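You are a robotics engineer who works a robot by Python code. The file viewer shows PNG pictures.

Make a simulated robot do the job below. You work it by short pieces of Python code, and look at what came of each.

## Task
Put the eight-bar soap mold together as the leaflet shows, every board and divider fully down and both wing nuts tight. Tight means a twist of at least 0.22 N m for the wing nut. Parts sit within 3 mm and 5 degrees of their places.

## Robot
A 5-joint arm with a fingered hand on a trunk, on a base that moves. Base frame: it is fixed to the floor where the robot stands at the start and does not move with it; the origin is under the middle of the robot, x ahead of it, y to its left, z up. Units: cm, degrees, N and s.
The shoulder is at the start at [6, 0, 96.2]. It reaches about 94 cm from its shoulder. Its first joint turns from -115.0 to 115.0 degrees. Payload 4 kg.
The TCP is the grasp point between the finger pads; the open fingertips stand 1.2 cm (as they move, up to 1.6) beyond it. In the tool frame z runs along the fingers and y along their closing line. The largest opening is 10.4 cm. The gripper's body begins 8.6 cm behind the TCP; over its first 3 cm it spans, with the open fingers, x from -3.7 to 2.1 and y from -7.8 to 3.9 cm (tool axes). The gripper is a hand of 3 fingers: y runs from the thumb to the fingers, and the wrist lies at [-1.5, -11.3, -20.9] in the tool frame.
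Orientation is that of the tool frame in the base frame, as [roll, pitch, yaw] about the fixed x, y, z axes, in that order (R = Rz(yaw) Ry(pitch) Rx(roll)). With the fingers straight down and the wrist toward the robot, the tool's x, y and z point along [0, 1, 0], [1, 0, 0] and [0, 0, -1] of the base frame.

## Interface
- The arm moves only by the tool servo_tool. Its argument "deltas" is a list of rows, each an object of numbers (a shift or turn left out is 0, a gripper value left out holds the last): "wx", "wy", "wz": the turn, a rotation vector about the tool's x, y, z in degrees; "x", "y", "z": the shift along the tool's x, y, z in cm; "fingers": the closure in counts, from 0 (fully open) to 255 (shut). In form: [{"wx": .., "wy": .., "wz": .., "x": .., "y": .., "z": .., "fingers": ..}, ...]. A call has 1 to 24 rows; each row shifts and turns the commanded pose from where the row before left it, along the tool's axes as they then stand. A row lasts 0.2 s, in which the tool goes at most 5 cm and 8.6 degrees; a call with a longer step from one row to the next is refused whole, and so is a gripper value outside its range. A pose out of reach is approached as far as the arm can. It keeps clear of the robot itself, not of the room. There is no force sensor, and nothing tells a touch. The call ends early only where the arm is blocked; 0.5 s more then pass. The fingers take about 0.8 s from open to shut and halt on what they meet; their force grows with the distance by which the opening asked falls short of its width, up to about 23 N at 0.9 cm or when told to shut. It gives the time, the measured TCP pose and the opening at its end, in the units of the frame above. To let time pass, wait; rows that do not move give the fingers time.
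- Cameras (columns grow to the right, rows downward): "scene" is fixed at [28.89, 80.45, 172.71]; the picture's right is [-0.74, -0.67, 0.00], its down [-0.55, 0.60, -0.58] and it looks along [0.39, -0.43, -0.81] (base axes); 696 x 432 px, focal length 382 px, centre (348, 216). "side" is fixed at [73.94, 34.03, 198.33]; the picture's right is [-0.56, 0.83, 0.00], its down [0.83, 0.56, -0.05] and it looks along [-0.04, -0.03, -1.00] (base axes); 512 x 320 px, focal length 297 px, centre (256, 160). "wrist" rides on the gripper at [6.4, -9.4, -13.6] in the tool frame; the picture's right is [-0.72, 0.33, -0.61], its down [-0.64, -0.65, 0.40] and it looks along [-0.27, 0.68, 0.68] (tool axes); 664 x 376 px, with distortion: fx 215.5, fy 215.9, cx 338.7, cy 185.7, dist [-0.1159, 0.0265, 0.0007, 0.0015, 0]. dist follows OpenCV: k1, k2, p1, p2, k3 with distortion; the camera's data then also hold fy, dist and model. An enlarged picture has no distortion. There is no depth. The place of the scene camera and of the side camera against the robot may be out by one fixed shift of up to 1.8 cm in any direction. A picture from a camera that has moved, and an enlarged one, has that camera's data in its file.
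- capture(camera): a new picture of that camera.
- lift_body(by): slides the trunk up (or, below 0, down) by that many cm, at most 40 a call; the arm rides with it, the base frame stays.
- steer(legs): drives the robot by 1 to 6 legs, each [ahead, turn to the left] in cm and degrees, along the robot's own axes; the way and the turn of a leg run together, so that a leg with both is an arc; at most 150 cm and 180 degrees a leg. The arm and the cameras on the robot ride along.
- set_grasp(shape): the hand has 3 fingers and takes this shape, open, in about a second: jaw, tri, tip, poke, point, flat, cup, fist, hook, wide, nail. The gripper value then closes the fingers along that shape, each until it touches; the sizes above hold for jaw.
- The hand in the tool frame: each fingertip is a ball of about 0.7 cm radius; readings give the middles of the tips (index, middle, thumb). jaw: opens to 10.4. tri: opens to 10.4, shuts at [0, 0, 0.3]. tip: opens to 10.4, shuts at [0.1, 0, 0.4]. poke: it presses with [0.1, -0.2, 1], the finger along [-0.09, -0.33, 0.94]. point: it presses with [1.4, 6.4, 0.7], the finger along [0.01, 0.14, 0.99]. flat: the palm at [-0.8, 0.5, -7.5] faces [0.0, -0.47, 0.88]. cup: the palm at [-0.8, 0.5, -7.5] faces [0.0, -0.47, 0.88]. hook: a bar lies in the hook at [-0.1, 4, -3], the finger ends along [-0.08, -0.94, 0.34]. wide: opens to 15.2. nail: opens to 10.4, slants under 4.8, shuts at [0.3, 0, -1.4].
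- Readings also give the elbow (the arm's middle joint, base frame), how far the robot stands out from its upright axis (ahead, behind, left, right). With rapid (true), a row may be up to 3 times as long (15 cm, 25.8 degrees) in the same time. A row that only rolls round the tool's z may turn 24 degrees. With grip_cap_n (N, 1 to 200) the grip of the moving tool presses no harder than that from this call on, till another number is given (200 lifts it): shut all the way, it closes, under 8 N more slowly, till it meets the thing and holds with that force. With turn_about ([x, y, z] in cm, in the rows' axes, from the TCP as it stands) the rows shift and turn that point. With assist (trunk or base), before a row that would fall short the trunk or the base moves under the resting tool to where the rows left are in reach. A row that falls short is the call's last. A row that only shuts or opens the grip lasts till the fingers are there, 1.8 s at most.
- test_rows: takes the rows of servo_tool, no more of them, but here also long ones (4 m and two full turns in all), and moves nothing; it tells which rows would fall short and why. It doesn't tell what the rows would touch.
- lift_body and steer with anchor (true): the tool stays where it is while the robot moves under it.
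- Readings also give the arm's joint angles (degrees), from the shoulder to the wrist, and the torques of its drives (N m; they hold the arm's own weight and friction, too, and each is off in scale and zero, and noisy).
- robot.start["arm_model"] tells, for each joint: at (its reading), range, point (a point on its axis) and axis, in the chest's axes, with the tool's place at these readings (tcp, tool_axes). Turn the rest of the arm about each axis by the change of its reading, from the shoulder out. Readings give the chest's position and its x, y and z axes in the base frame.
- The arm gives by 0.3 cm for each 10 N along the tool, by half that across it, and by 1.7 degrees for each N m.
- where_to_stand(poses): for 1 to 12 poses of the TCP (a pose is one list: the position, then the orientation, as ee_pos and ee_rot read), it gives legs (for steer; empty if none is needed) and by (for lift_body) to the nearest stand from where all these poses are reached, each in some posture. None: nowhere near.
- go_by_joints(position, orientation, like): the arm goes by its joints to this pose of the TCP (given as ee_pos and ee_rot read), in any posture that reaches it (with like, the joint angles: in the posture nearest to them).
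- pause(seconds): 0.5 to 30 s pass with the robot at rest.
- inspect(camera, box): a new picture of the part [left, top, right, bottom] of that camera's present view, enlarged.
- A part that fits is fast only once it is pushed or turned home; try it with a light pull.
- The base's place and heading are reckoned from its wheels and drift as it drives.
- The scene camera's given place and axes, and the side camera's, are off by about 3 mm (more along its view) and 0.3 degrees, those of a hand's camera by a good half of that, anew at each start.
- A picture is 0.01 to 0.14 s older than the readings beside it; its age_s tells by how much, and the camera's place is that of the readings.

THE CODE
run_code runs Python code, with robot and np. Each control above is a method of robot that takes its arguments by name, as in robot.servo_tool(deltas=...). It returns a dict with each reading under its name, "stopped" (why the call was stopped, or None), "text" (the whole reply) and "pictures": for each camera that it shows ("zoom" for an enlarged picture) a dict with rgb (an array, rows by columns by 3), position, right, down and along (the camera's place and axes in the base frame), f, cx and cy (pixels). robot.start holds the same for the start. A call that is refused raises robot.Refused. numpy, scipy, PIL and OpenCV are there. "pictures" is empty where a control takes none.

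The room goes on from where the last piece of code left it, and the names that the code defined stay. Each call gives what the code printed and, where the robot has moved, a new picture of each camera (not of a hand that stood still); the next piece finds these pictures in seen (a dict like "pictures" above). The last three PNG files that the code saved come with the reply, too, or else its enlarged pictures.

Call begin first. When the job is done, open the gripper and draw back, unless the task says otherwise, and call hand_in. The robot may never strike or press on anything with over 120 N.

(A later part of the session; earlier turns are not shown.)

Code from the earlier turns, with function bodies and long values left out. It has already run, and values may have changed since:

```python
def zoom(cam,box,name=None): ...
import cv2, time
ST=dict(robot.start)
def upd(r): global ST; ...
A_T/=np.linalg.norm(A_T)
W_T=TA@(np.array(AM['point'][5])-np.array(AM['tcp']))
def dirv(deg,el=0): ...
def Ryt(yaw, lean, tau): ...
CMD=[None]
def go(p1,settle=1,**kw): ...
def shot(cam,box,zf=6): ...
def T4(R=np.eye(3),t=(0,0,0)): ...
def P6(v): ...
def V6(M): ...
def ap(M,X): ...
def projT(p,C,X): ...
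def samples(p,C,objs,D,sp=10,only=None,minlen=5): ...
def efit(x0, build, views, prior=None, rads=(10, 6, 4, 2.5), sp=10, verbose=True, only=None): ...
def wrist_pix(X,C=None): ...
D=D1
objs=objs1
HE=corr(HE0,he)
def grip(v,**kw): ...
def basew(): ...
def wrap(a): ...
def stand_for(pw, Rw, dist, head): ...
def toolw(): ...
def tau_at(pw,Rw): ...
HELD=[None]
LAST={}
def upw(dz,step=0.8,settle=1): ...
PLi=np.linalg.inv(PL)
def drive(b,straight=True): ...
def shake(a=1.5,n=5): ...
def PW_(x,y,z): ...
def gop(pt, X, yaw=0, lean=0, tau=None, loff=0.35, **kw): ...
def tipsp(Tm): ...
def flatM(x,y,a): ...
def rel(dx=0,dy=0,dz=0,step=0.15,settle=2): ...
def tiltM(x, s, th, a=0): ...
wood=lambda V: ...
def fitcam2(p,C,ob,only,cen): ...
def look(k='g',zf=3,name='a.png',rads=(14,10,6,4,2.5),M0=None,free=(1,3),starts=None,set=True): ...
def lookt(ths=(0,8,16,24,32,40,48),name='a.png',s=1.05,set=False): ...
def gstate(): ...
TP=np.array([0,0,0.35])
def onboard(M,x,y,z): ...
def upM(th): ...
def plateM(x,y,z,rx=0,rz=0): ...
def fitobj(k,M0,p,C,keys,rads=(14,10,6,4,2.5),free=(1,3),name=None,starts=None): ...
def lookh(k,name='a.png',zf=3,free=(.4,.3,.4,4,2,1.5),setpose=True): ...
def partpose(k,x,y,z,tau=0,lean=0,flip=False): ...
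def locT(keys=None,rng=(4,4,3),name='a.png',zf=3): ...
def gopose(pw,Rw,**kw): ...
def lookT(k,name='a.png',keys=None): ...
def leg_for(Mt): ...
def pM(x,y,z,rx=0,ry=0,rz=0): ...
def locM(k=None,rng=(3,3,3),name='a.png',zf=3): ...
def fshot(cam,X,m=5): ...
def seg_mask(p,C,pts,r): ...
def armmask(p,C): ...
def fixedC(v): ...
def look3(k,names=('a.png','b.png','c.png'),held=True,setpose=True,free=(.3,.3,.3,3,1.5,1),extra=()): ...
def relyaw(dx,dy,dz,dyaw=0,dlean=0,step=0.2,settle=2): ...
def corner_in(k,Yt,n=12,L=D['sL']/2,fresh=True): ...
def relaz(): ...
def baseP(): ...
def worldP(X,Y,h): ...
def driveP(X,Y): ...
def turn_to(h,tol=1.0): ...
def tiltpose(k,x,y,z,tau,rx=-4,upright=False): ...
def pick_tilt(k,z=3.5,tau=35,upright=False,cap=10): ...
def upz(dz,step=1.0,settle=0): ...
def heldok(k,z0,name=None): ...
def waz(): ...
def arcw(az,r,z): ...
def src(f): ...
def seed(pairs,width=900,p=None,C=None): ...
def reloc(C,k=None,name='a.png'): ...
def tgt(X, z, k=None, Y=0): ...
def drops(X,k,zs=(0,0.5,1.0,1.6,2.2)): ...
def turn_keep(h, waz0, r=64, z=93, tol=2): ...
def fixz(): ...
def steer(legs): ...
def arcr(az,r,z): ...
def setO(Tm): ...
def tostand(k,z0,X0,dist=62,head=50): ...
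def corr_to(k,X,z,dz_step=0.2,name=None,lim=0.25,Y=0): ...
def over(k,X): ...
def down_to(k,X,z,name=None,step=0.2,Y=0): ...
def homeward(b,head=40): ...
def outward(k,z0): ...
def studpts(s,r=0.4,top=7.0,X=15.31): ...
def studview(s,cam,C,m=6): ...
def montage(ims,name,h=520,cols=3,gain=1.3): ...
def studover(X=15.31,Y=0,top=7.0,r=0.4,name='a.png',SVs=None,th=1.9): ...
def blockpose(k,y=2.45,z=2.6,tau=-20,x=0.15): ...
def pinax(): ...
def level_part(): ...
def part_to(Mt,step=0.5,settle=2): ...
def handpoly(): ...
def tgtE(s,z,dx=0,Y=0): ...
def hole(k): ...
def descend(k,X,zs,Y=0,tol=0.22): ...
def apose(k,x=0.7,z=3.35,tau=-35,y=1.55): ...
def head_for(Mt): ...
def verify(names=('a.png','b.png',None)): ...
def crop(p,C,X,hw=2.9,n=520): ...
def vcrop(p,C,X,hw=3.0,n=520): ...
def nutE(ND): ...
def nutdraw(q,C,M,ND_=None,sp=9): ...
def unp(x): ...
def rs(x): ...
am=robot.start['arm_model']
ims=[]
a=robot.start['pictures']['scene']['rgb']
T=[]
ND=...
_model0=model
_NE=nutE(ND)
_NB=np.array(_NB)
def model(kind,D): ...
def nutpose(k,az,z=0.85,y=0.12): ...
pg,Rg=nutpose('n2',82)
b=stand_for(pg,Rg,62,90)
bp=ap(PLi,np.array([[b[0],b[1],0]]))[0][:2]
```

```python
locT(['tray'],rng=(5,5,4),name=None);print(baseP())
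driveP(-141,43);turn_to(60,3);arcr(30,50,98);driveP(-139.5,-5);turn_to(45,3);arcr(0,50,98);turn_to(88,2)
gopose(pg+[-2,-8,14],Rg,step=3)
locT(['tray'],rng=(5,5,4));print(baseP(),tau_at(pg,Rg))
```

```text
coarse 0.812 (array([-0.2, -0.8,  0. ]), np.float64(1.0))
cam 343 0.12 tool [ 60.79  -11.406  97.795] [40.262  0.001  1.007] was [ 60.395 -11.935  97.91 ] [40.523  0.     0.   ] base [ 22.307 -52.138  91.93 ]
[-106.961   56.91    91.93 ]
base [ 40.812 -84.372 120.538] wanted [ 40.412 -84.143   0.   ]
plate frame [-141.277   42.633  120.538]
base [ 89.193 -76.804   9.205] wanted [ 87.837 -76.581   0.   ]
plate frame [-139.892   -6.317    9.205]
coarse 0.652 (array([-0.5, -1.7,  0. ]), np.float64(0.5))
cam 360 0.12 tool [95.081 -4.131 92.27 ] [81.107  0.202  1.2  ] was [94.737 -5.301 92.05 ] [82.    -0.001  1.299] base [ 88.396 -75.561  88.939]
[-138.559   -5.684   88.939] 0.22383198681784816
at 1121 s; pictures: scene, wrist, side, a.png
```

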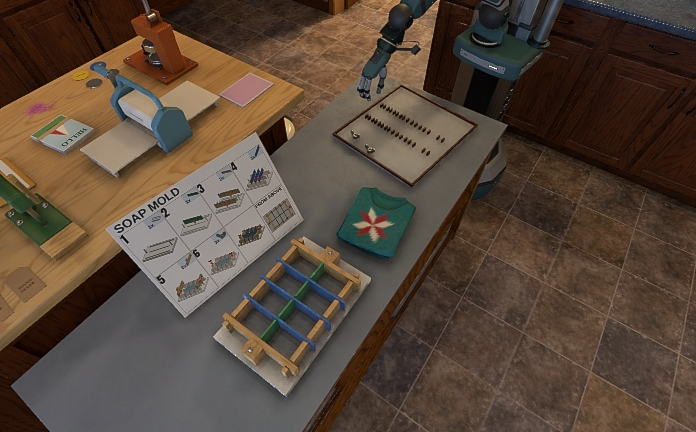

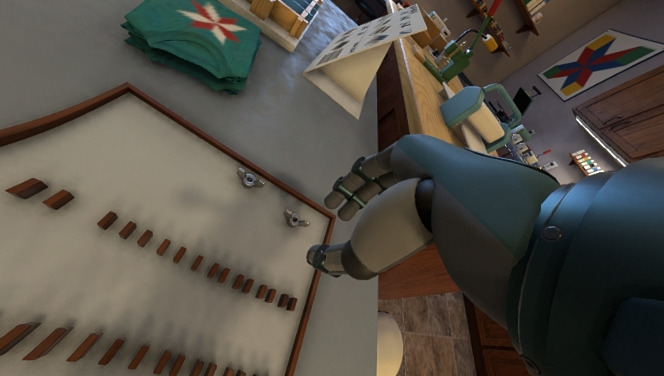

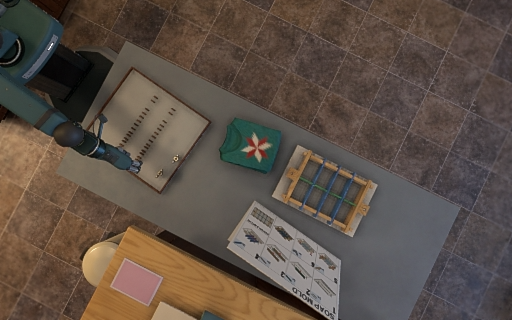

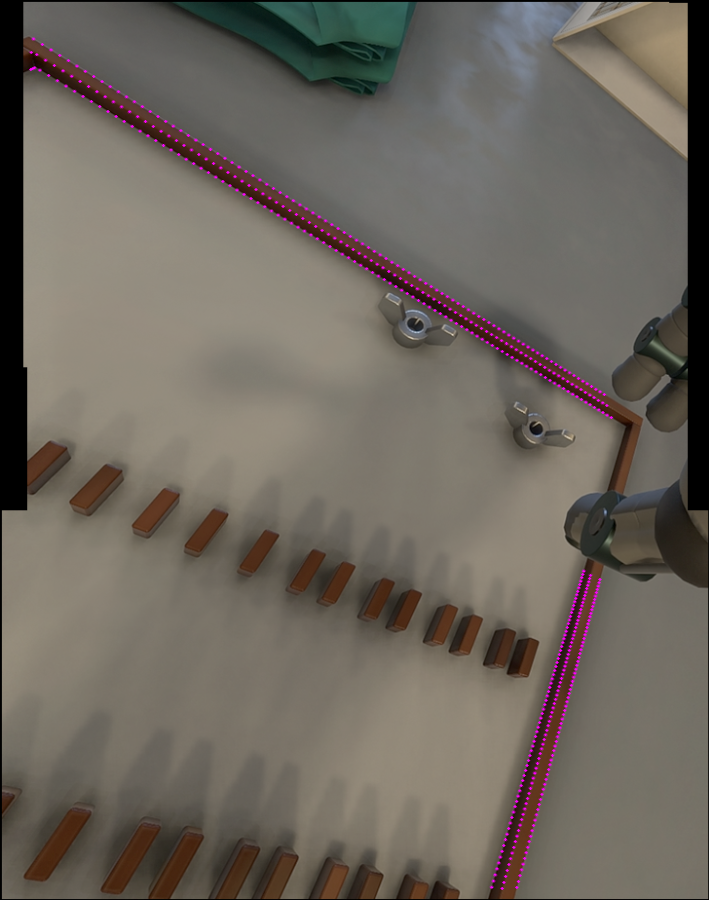

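```python
def nshot(X,hw=3.0,C=None,n=440):
    # close wrist picture round the world point X, re-projected upright
    C=toolw()@HE if C is None else C
    Xt=ap(np.linalg.inv(C@np.linalg.inv(HE)),np.array([X+[a,b,c] for a in(-hw,hw) for b in(-hw,hw) for c in(-1.5,1.5)]))
    u=wrist_pix(Xt,HE);p=shot('wrist',[max(15,u[:,0].min()),max(0,u[:,1].min()),u[:,0].max(),min(376,u[:,1].max())],6)
    return p
def fingermask(q,C,Tm,r=0.78):
    m=np.zeros(q['valid'].shape,np.uint8)
    T=np.array(ST['fingertips'])
    for i,t in enumerate(T):
        pts=[t,t+[0,-0.55,-1.6],t+[0.2,-1.4,-3.0],t+[0.4,-2.2,-5.5]] if i==2 else [t,t+[0,0.8,-1.7],t+[0,1.4,-3.5]]
        rr=[r,1.15,1.2,1.9] if i==2 else [r,0.9,0.9]
        if i<2: continue
        X=ap(Tm,np.array(pts));u=projT(q,C,X);R=np.array(rr)*q['f']/np.linalg.norm(X-C[:3,3],axis=1)
        for j in range(len(u)-1):
            for f in np.linspace(0,1,8): c=u[j]+(u[j+1]-u[j])*f;cv2.circle(m,(int(c[0]),int(c[1])),int(R[j]+(R[j+1]-R[j])*f),1,-1)
    q['valid']=q['valid']&(m==0);return m
def fitnut(q,C,M0,free,starts=((0,0,0,0,0,0),),rads=(16,10,6,4),pv=(0,0,0.9)):
    best=None;c=T4(t=pv);ci=np.linalg.inv(c)
    bd=lambda x:([C],{'n':('nut',M0@c@P6(x)@ci)},D)
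    for s in starts:
        try: x,inf=efit(np.array(s,float),bd,[q],lambda x:x/np.array(free),rads=rads,sp=5,verbose=False)
        except Exception as e: continue
        n,m=inf['per'].get((0,'n'),(0,9))
        if best is None or n/(1+m)>best[0]:best=(n/(1+m),x,n,m)
    return M0@c@P6(best[1])@ci,best[2:]
def drawfit(q,C,M,m=None):
    im=q['rgb'].copy()
    if m is not None: cv2.drawContours(im,cv2.findContours(m,cv2.RETR_EXTERNAL,cv2.CHAIN_APPROX_NONE)[0],-1,(0,200,200),1)
    for k,s in samples(q,C,{'n':('nut',M)},D,7).items():
        for u in s['uv']: cv2.circle(im,(int(u[0]*16),int(u[1]*16)),16,(255,0,255),-1,cv2.LINE_AA,4)
    return im
grip(180)
gopose(pg+[0,0,4.5],Rg,step=2,settle=2);locT(['tray'],rng=(1.5,1.5,1),name=None)
ims=[]
for k in ('n2','n1'):
    X=objs[k][1][:3,3]+[0,0,1.1];p=nshot(X,C=LAST['C']);q,Cq=vcrop(p,LAST['C'],X,n=440);m=fingermask(q,Cq,LAST['Tm'])
    M,inf=fitnut(q,Cq,objs[k][1],[.3,.3,.01,.1,.1,4],starts=[(a,b,0,0,0,0) for a in(-.2,0,.2) for b in(-.2,0,.2)]);print(k,V6(M),inf);objs[k]=('nut',M);ims+=[q['rgb'],drawfit(q,Cq,M,m)]
montage(ims,'a.png',h=560,cols=2,gain=1.5)
```

```text
180 w 3.2 [[0.91, 2.22, 0.35], [-0.84, 2.19, 0.44], [0.05, -2.2, 0.28]]
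coarse 0.691 (array([ 0.3, -0.3,  0. ]), np.float64(0.0))
cam 294 0.1 tool [96.339  2.471 82.843] [81.679 -0.102  0.829] was [96.737  2.699 82.55 ] [82.    -0.202  0.225] base [ 87.558 -75.751  88.611]
n2 [96.534  2.49  76.85  -0.007  0.    -1.256] (150, 0.85)
n1 [87.89   4.513 76.851 -0.027 -0.011  1.354] (266, 0.93)
at 1124 s; pictures: scene, wrist, side, a.png
```

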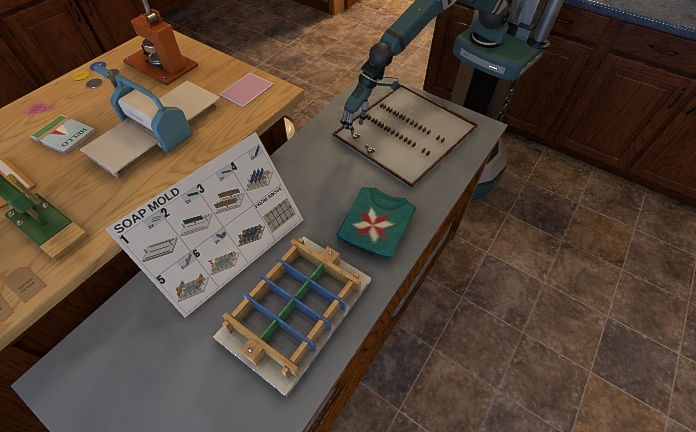

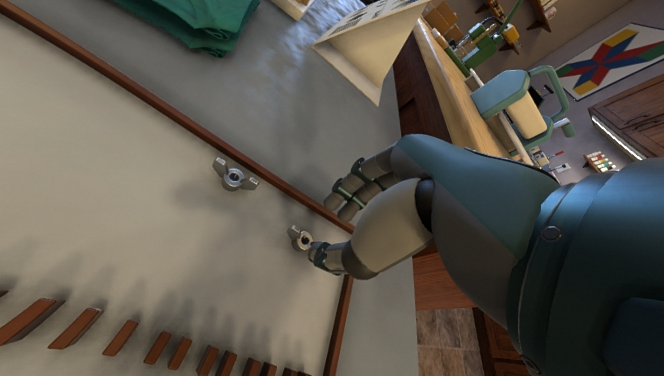

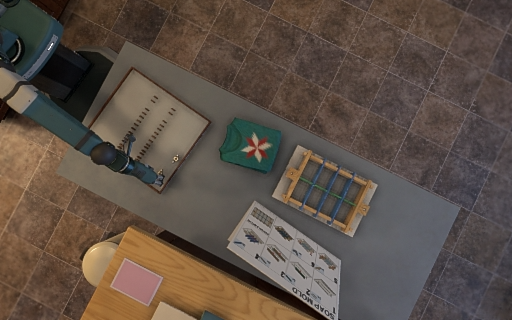

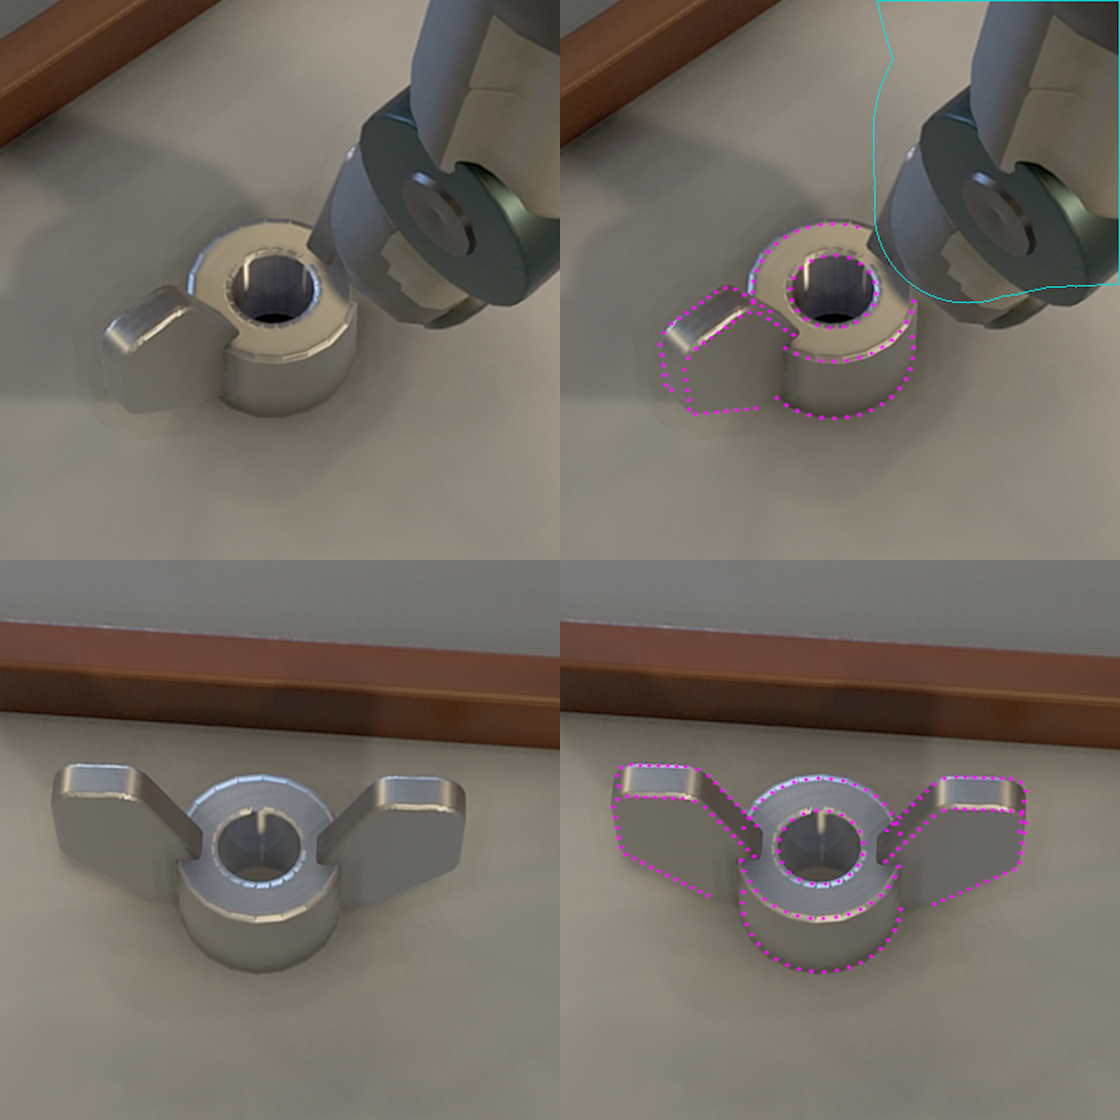

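```python
def looknut(k,free,M0=None,starts=None,name='a.png',hw=3.0,rads=(16,10,6,4),extra=None):
    M0=objs[k][1] if M0 is None else M0
    X=ap(M0,np.array([[0,0,1.1]]))[0];p=nshot(X,hw,C=LAST['C']);q,Cq=vcrop(p,LAST['C'],X,hw,n=440);m=fingermask(q,Cq,LAST['Tm'])
    M,inf=fitnut(q,Cq,M0,free,starts=starts or [(a,b,0,0,0,0) for a in(-.15,0,.15) for b in(-.15,0,.15)],rads=rads);objs[k]=('nut',M);LAST.update(q=q,Cq=Cq)
    Ht=np.linalg.inv(LAST['Tm'])@M;print(k,np.round(V6(M),2),inf,'\n   in the tool: base',np.round(Ht[:3,3],2),'axis',np.round(Ht[:3,2],3),'wing',np.round(Ht[:3,0],3))
    if name:
        im=drawfit(q,Cq,M,m)
        if extra: extra(im,q,Cq)
        montage([q['rgb'],im],name,h=600,cols=2,gain=1.5)
    return M
pg,Rg=nutpose('n2',82,z=0.9,y=-0.08)
gopose(pg+[0,0,2.2],Rg,step=0.8,settle=2);locT(['tray'],rng=None,name=None);looknut('n2',[.3,.3,.01,.1,.1,4],name=None)
pg,Rg=nutpose('n2',82,z=0.9,y=-0.08)
gopose(pg,Rg,step=0.4,settle=2);locT(['tray'],rng=None,name=None);looknut('n2',[.3,.3,.01,.1,.1,4])
print(ap(np.linalg.inv(objs['n2'][1])@LAST['Tm'],np.array(ST['fingertips'])))
```

```text
cam 275 0.13 tool [96.438  2.36  80.233] [82.161 -0.344  0.114] was [96.523  2.411 80.3  ] [82.    -0.1   -0.111] base [ 87.701 -75.798  88.772]
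n2 [96.49  2.49 76.85 -0.02  0.   -1.38] (148, 0.8) 
   in the tool: base [-0.04  0.16  3.38] axis [ 0.002 -0.006 -1.   ] wing [-0.994  0.112 -0.003]
coarse 0.725 (array([-0. , -0.2,  0. ]), np.float64(0.5))
cam 275 0.16 tool [96.385  2.558 78.22 ] [82.053 -0.272  0.314] was [96.483  2.412 78.101] [82.     0.244 -0.015] base [ 87.669 -75.679  88.824]
n2 [96.46  2.56 76.85 -0.02 -0.01 -0.63] (136, 0.61) 
   in the tool: base [-0.08  0.01  1.37] axis [ 0.006 -0.004 -1.   ] wing [-0.992  0.127 -0.006]
[[-0.692  2.317  1.015]
 [ 1.081  2.149  0.964]
 [-0.372 -2.261  1.1  ]]
at 1127 s; pictures: scene, wrist, side, a.png
```

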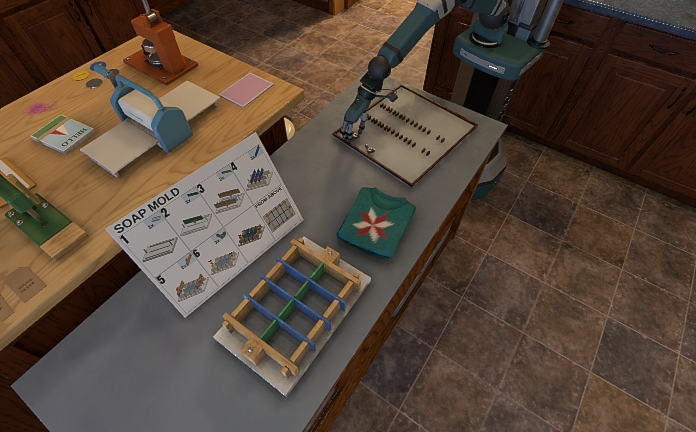

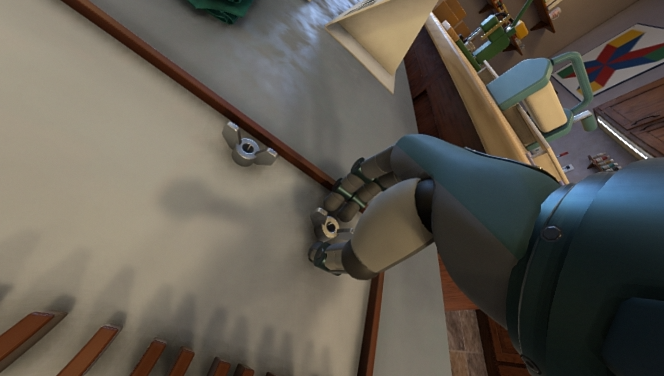

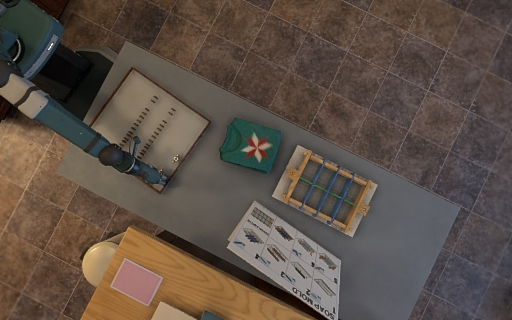

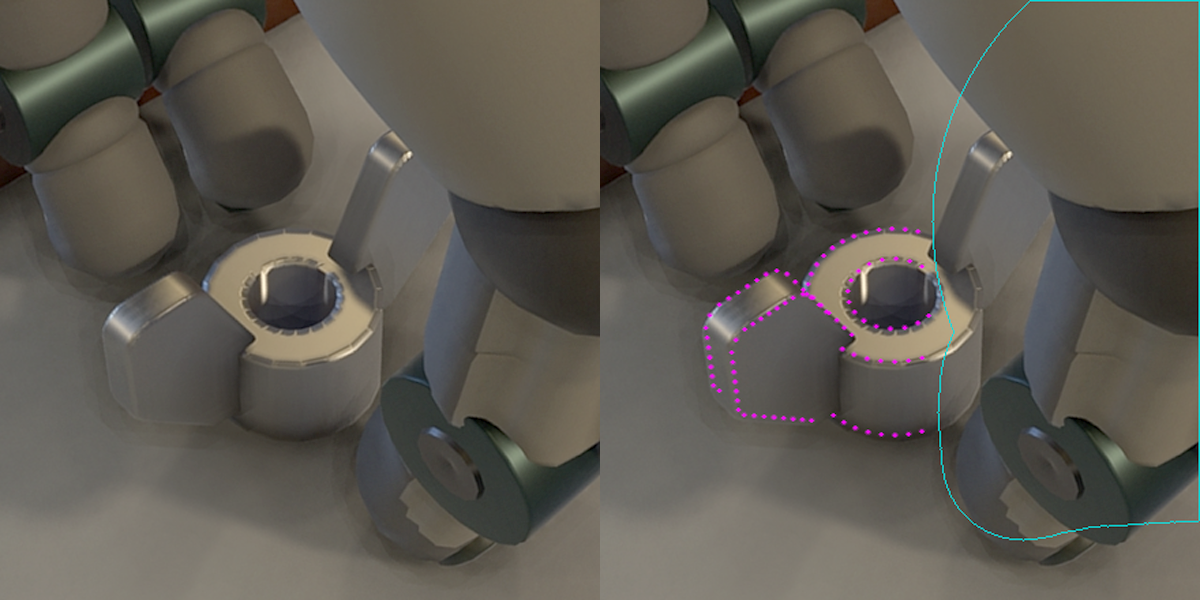

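```python
def fingermask(q,C,Tm,r=0.8):
    m=np.zeros(q['valid'].shape,np.uint8);t=np.array(ST['fingertips'])[2]
    pts=[t+[0,0,0.1],t+[0,-1.1,-1.6],t+[0,-1.8,-3.3],np.array([-0.3,-4.6,-5.2]),np.array([-0.6,-4.4,-7.5])];rr=[r,1.15,0.9,1.3,1.9]
    X=ap(Tm,np.array(pts));u=projT(q,C,X);R=np.array(rr)*q['f']/np.linalg.norm(X-C[:3,3],axis=1)
    for j in range(len(u)-1):
        for f in np.linspace(0,1,8): c=u[j]+(u[j+1]-u[j])*f;cv2.circle(m,(int(c[0]),int(c[1])),int(R[j]+(R[j+1]-R[j])*f),1,-1)
    q['valid']=q['valid']&(m==0);return m
def nuthand(k,name='a.png',free=(.3,.3,.3,8,8,10),wide=False):
    # the nut's pose in the tool frame
    Tm=toolw();LAST.update(C=Tm@HE,Tm=Tm)
    st=[(0,0,0,0,0,0),(.15,0,0,0,0,0),(-.15,0,0,0,0,0),(0,.15,0,0,0,0),(0,-.15,0,0,0,0),(0,0,0,0,0,8),(0,0,0,0,0,-8),(0,0,0,6,0,0),(0,0,0,-6,0,0)]
    M=looknut(k,free,M0=Tm@HELD[0],starts=st,name=name);HELD[0]=np.linalg.inv(Tm)@M;print('   tips',ST['fingertips'])
pg,Rg=nutpose('n2',82,z=0.8,y=-0.08);gopose(pg,Rg,step=0.1,settle=2);locT(['tray'],rng=None,name=None);looknut('n2',[.3,.3,.01,.1,.1,4],name=None)
HELD[0]=np.linalg.inv(LAST['Tm'])@objs['n2'][1]
grip(255,grip_cap_n=7);upd(robot.pause(seconds=0.5));nuthand('n2',name='b.png');upw(1.0,0.3);nuthand('n2')
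```

```text
coarse 0.698 (array([ 0.2, -0.2,  0. ]), np.float64(0.5))
cam 275 0.16 tool [96.263  2.474 78.289] [81.85  -0.007  0.161] was [96.444  2.477 78.001] [82.     0.516 -0.019] base [ 87.353 -75.668  88.682]
n2 [96.33  2.58 76.85 -0.02 -0.01 -0.96] (228, 0.88) 
   in the tool: base [-0.05  0.11  1.44] axis [ 0.003  0.    -1.   ] wing [-0.992  0.125 -0.003]
255 w 0.89 [[0.91, 0.41, 0.41], [-0.88, 0.6, 0.29], [0.04, -2.05, 0.23]]
n2 [96.07  2.21 76.85 -8.57  5.68  5.8 ] (116, 1.09) 
   in the tool: base [ 0.15 -0.3   1.44] axis [-0.059  0.177 -0.982] wing [-0.966  0.239  0.101]
   tips [[0.91, 0.41, 0.41], [-0.87, 0.32, 0.45], [0.04, -2.05, 0.23]]
n2 [96.07  2.09 77.84 -9.9   8.66 12.31] (127, 0.77) 
   in the tool: base [ 0.14 -0.42  1.44] axis [-0.079  0.222 -0.972] wing [-0.926  0.344  0.153]
   tips [[0.91, 0.41, 0.41], [-0.91, 0.47, 0.36], [0.05, -1.99, 0.34]]
at 1132 s; pictures: scene, wrist, side, b.png, a.png
```

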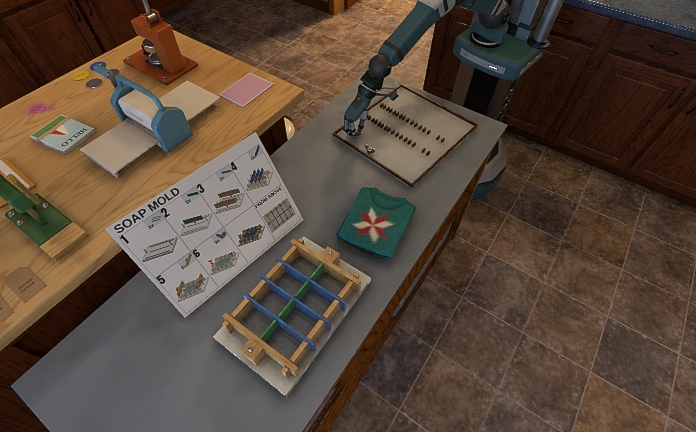

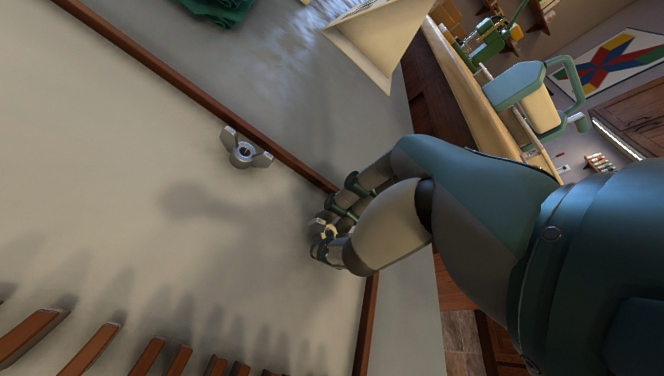

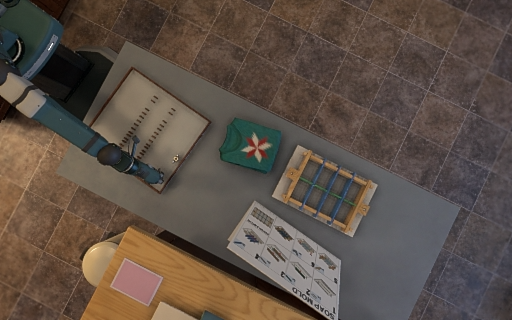

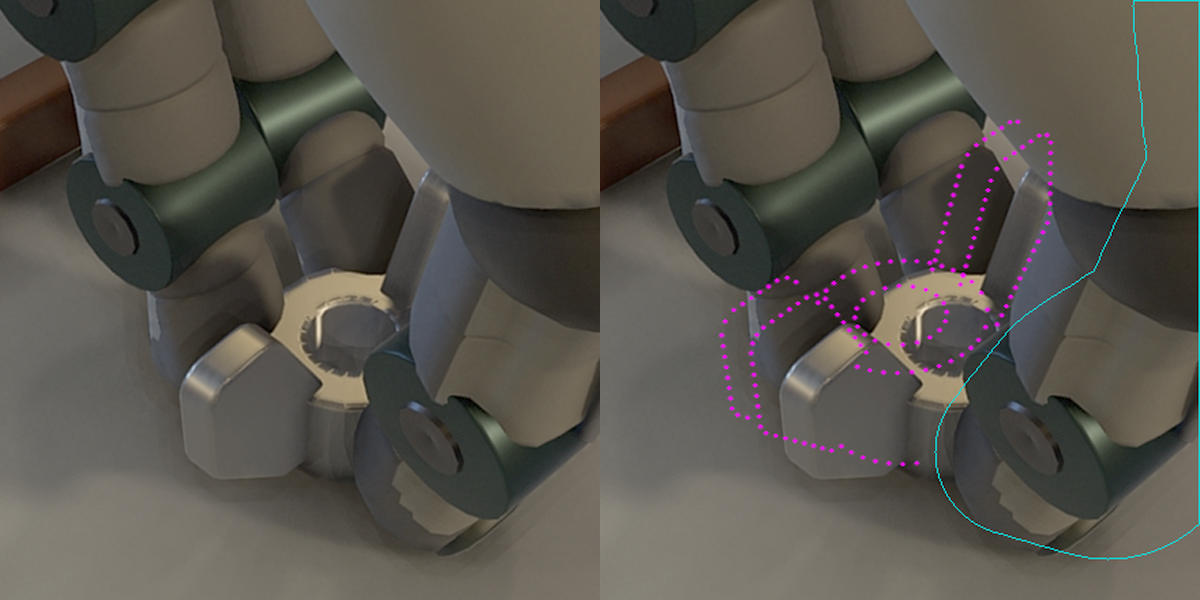

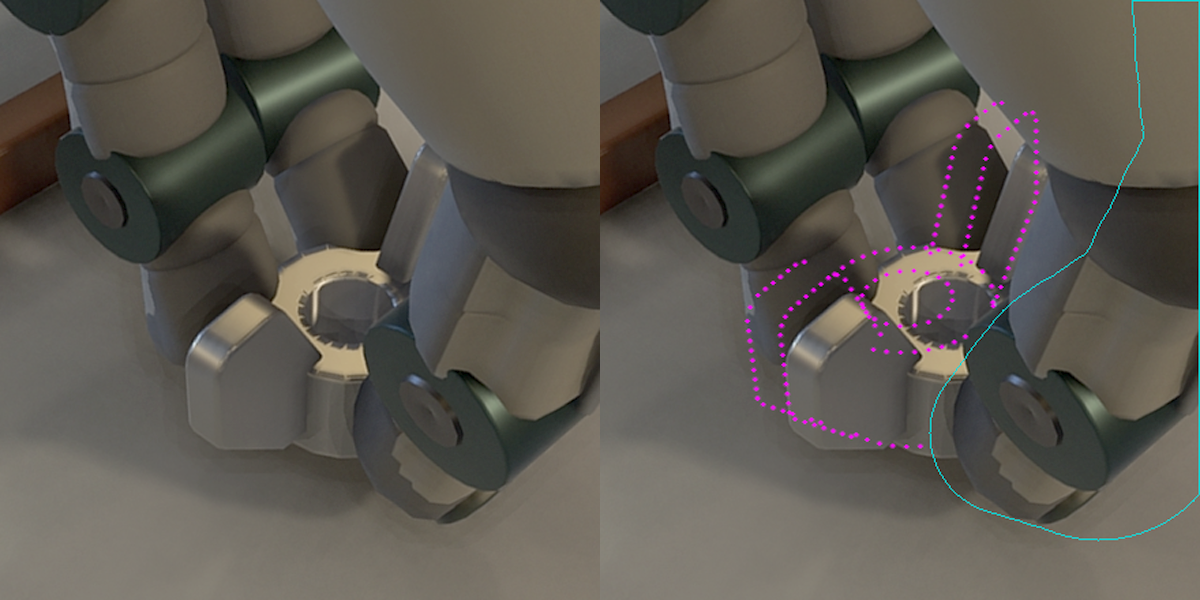

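```python
def fingermask(q,C,Tm,r=0.8):
    m=np.zeros(q['valid'].shape,np.uint8);t=np.array(ST['fingertips'])[2]
    pts=[t+[0,0,0.0],t+[0,-1.0,-1.5],t+[0,-1.1,-3.3],np.array([-0.1,-3.6,-5.0]),np.array([-0.3,-3.4,-7.5])];rr=[0.72,1.0,0.9,1.3,1.9]
    X=ap(Tm,np.array(pts));u=projT(q,C,X);R=np.array(rr)*q['f']/np.linalg.norm(X-C[:3,3],axis=1)
    for j in range(len(u)-1):
        for f in np.linspace(0,1,8): c=u[j]+(u[j+1]-u[j])*f;cv2.circle(m,(int(c[0]),int(c[1])),int(R[j]+(R[j+1]-R[j])*f),1,-1)
    q['valid']=q['valid']&(m==0);return m
def nutT(x,y,z,a): return T4(np.array([[-np.cos(a),np.sin(a),0],[np.sin(a),np.cos(a),0],[0,0,-1]]).T,(x,y,z))
Tm=toolw();LAST.update(C=Tm@HE,Tm=Tm)
M=looknut('n2',(.3,.3,.15,5,5,12),M0=Tm@nutT(0,-0.7,1.44,np.radians(0)),starts=[(a,b,0,0,0,c) for a in(-.12,.12) for b in(-.15,0,.15) for c in(-10,0,10)],name='b.png');HELD[0]=np.linalg.inv(Tm)@M
upd(robot.pause(seconds=4));nuthand('n2',free=(.2,.2,.15,5,5,8))
```

```text
n2 [96.3   1.83 77.87 -1.55  1.98  8.24] (116, 0.49) 
   in the tool: base [-0.13 -0.65  1.41] axis [-0.025  0.045 -0.999] wing [-0.959  0.282  0.037]
n2 [96.28  1.85 77.86 -0.24  1.36  6.84] (117, 0.53) 
   in the tool: base [-0.1  -0.63  1.42] axis [-0.022  0.019 -1.   ] wing [-0.966  0.258  0.026]
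   tips [[0.92, 0.56, 0.42], [-0.91, 0.47, 0.36], [0.05, -1.99, 0.34]]
at 1136 s; pictures: scene, wrist, side, b.png, a.png
```

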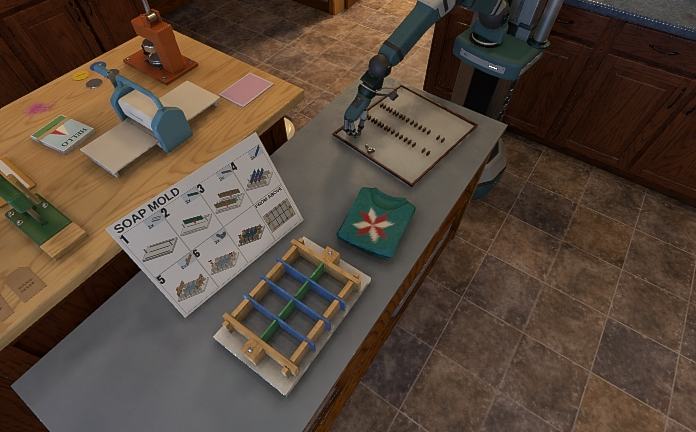

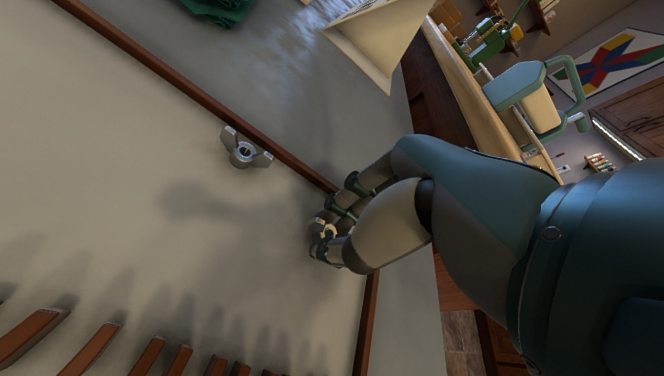

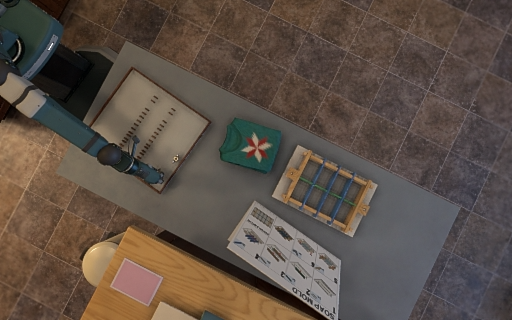

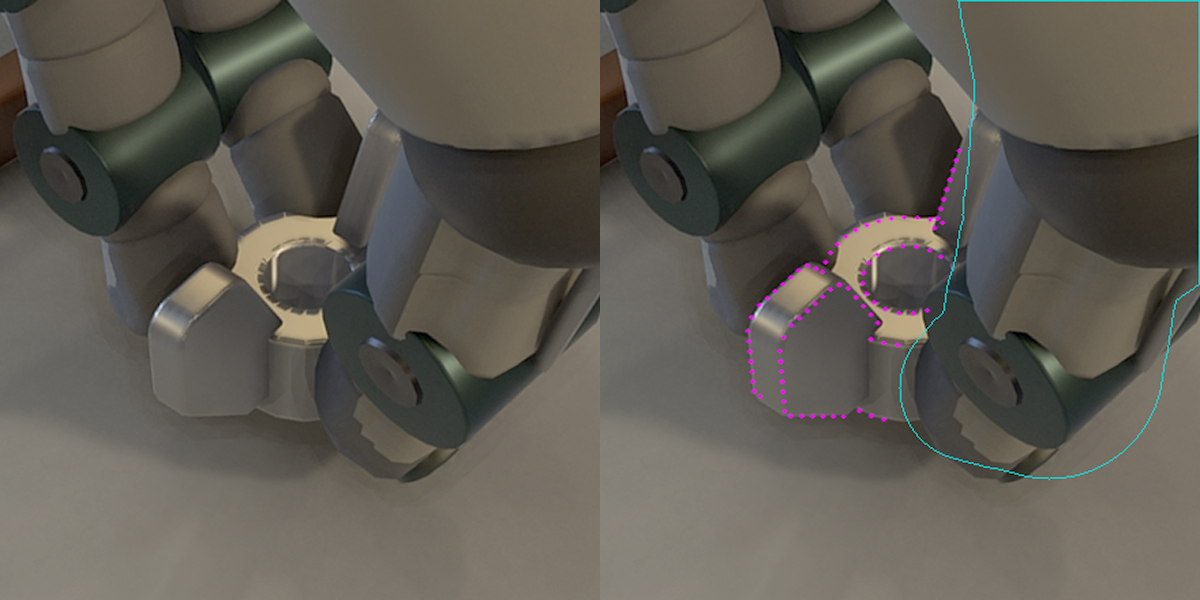

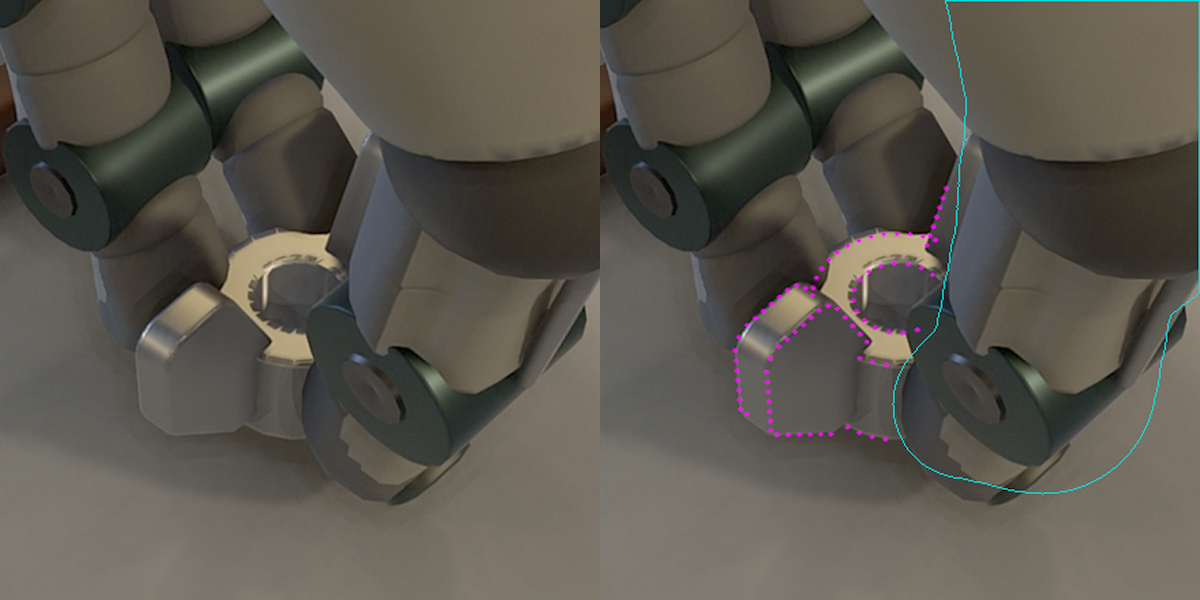

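```python
upw(1.0,0.5)
for i in range(2):
    rel(-2.5,0,0,step=1.3,settle=0);rel(0,2.5,0,step=1.3,settle=0);rel(2.5,-2.5,0,step=1.8,settle=1);nuthand('n2',name=None,free=(.2,.2,.15,5,5,8))
upd(robot.pause(seconds=10));nuthand('n2',free=(.2,.2,.15,5,5,8))
```

```text
n2 [96.33  1.86 78.84 -2.55  0.8   8.45] (119, 0.52) 
   in the tool: base [-0.15 -0.61  1.45] axis [-0.001  0.056 -0.998] wing [-0.958  0.285  0.017]
   tips [[0.87, 0.47, 0.55], [-0.91, 0.47, 0.36], [-0.02, -1.87, 0.26]]
n2 [96.32  1.84 78.85 -2.63  2.31  8.59] (128, 0.68) 
   in the tool: base [-0.15 -0.63  1.44] axis [-0.026  0.065 -0.998] wing [-0.957  0.287  0.043]
   tips [[0.94, 0.37, 0.43], [-0.91, 0.47, 0.36], [-0.05, -2.01, 0.3]]
n2 [96.3   1.86 78.85 -3.23  2.75  8.36] (122, 0.44) 
   in the tool: base [-0.13 -0.62  1.43] axis [-0.031  0.077 -0.997] wing [-0.958  0.283  0.051]
   tips [[0.89, 0.48, 0.44], [-0.91, 0.47, 0.36], [-0.02, -1.92, 0.25]]
at 1152 s; pictures: scene, wrist, side, a.png
```

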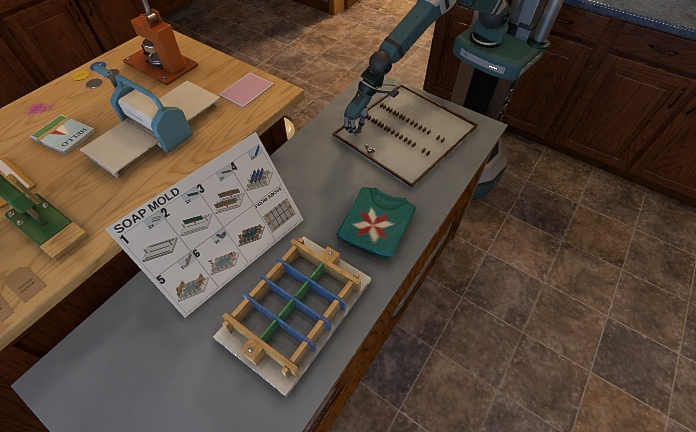

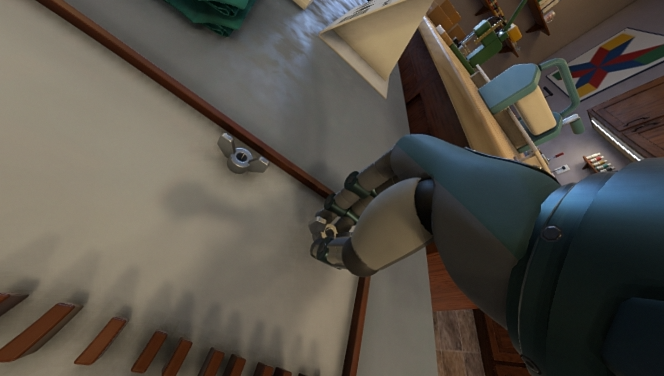

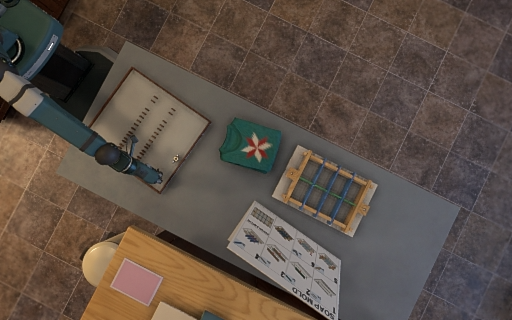

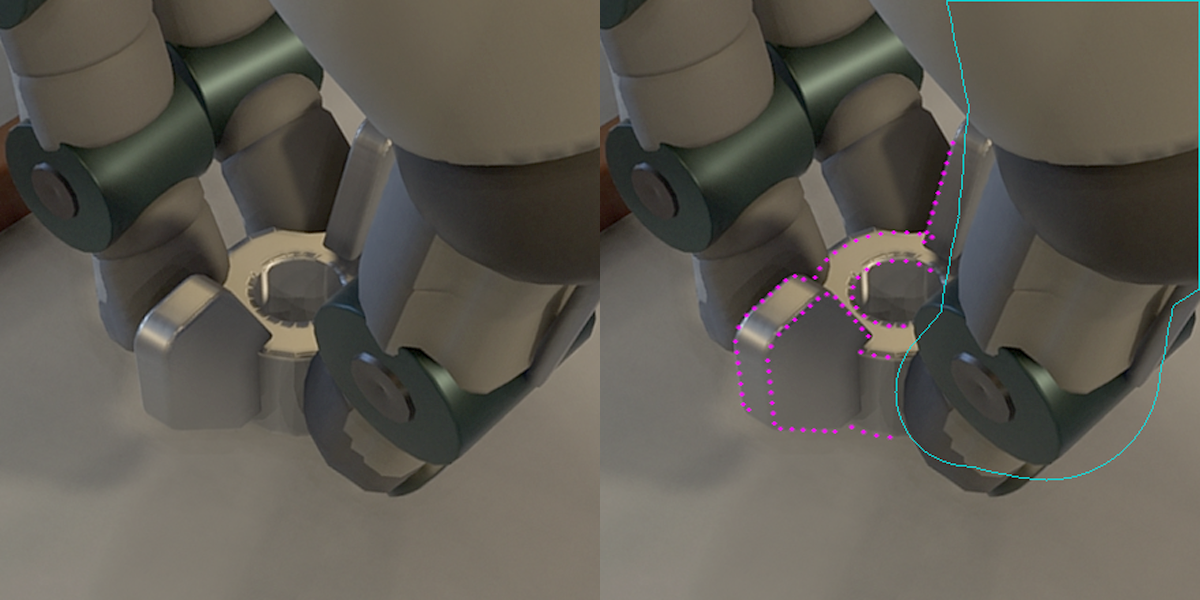

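```python
d=HELD[0][:3,3]-HE[:3,3];HELD[0][:3,3]-=d/np.linalg.norm(d)*0.18
for i in range(4):
    upd(robot.pause(seconds=5));nuthand('n2',free=(.1,.1,.03,5,5,8),name='a.png' if i==3 else None)
```

```text
n2 [96.21  1.77 78.99 -1.64  1.84  8.56] (126, 0.64) 
   in the tool: base [-0.05 -0.72  1.29] axis [-0.023  0.046 -0.999] wing [-0.957  0.287  0.035]
   tips [[0.89, 0.48, 0.44], [-0.91, 0.47, 0.36], [-0.02, -2.03, 0.27]]
n2 [96.21  1.76 78.99 -2.84  2.71  8.83] (119, 0.6) 
   in the tool: base [-0.05 -0.72  1.29] axis [-0.031  0.07  -0.997] wing [-0.955  0.291  0.05 ]
   tips [[0.89, 0.48, 0.44], [-0.88, 0.52, 0.55], [-0.03, -1.85, 0.3]]
n2 [96.21  1.76 78.99 -2.87  2.84  8.93] (118, 0.6) 
   in the tool: base [-0.04 -0.73  1.3 ] axis [-0.033  0.071 -0.997] wing [-0.955  0.293  0.053]
   tips [[0.89, 0.48, 0.44], [-0.88, 0.52, 0.55], [-0.03, -1.85, 0.3]]
n2 [96.2   1.78 78.98 -2.06  1.88  9.46] (118, 0.57) 
   in the tool: base [-0.04 -0.71  1.3 ] axis [-0.021  0.053 -0.998] wing [-0.953  0.302  0.036]
   tips [[0.89, 0.48, 0.44], [-0.9, 0.51, 0.38], [-0.03, -1.85, 0.3]]
at 1172 s; pictures: scene, wrist, side, a.png
```

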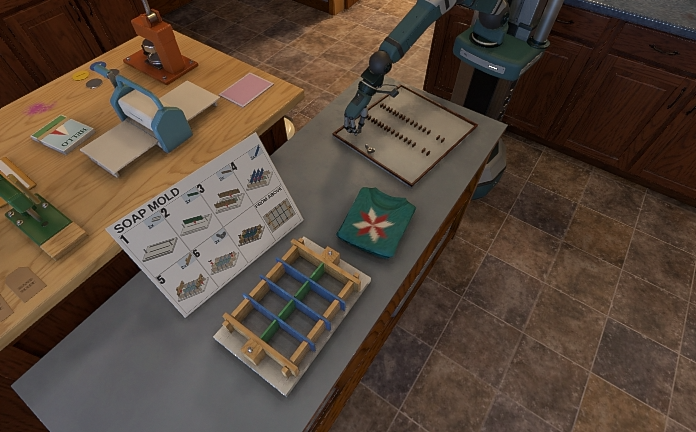

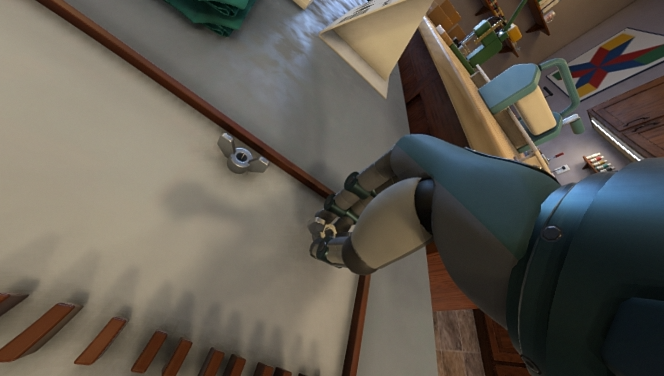

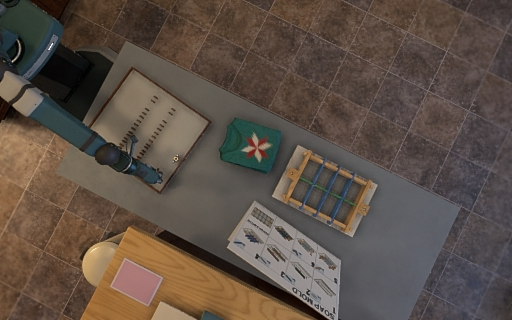

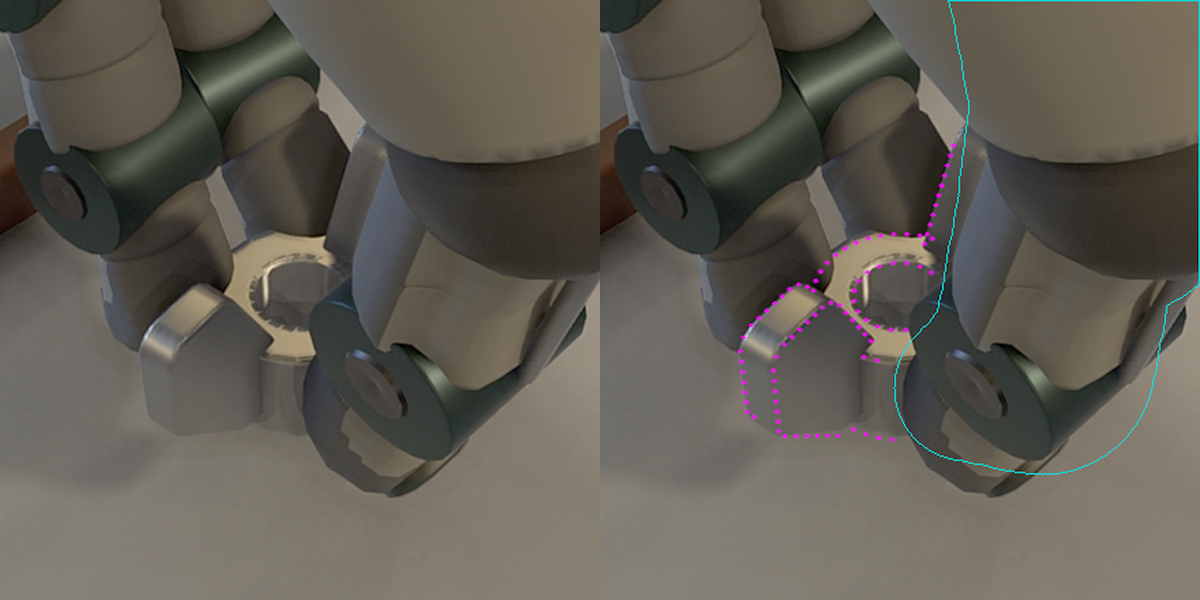

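```python
def aim(Xh,Yh,z,at=None):
    # swing the hand toward the plate point (Xh,Yh) as seen from the base place `at`
    b=basew();S=(b[:2] if at is None else np.array(at))+6*dirv(b[2])[:2];d=PW_(Xh,Yh,0)[:2]-S
    az=np.degrees(np.arctan2(d[1],d[0]));ra=np.clip(wrap(az-b[2]),-106,106);arcr(ra,np.clip(np.linalg.norm(d),48,72),z)
def carry(X,Y,hand,z,back=None,seg=26):
    g=np.array(worldP(X,Y,0))[:2];b=basew();d=g-b[:2];a=np.degrees(np.arctan2(d[1],d[0]))
    if back is None: back=abs(wrap(a-b[2]))>90
    h=wrap(a+180) if back else a
    for i in range(8):
        e=wrap(h-basew()[2])
        if abs(e)<1.2:break
        e=np.clip(e,-28,28)
        if abs(e)>8:
            b=basew();dd=PW_(*hand,0)[:2]-b[:2]-6*dirv(b[2])[:2];arcr(np.clip(wrap(np.degrees(np.arctan2(dd[1],dd[0]))-b[2]-e/2),-106,106),np.clip(np.linalg.norm(dd),48,72),z)
        steer([[0,e]])
    L=np.linalg.norm(g-basew()[:2]);n=int(np.ceil(L/seg))
    for i in range(n):
        b=basew();s=L/n*(-1 if back else 1);aim(*hand,z,at=b[:2]+s/2*dirv(b[2])[:2]);r=steer([[s,0]])
        if r.get('stopped'): print('stopped');return False
    print('base',baseP(),'hand',ap(PLi,toolw()[None,:3,3])[0]);return True
upw(7,1.5,0);fixz()
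carry(-141,43,(-75,-5),88,back=True);nuthand('n2',name=None,free=(.1,.1,.03,5,5,8))
carry(-108,58,(-72,-2),88,back=False);nuthand('n2',name=None,free=(.1,.1,.03,5,5,8))
locT(['tray'],rng=(5,5,4));print(baseP())
```

```text
base [-140.822   43.848   10.774] hand [-75.406   7.502   9.638]
n2 [ 67.15 -15.13  87.02  -3.04   1.47  -1.77] (123, 0.47) 
   in the tool: base [-0.01 -0.59  1.3 ] axis [-0.009  0.067 -0.998] wing [-0.955  0.295  0.029]
   tips [[0.94, 0.52, 0.42], [-0.74, 0.49, 0.46], [0.07, -1.75, 0.24]]
base [-107.907   58.437  121.316] hand [-63.655   1.653   8.938]
n2 [ 71.28  -2.53  86.32  -3.66   0.61 -34.5 ] (98, 0.55) 
   in the tool: base [-0.04 -0.51  1.3 ] axis [ 0.007  0.073 -0.997] wing [-0.96   0.279  0.014]
   tips [[0.94, 0.52, 0.42], [-0.74, 0.49, 0.46], [0.15, -1.63, 0.28]]
coarse 0.575 (array([-2.3,  1.6,  0. ]), np.float64(1.5))
coarse 0.728 (array([-0., -0.,  0.]), np.float64(0.0))
cam 322 0.27 tool [74.176 -4.012 87.819] [38.095  1.258  0.839] was [71.64  -2.188 87.62 ] [39.271  0.516 -0.033] base [ 22.41  -54.043 120.141]
[-108.863   57.048  120.141]
at 1218 s; pictures: scene, wrist, side, a.png
```

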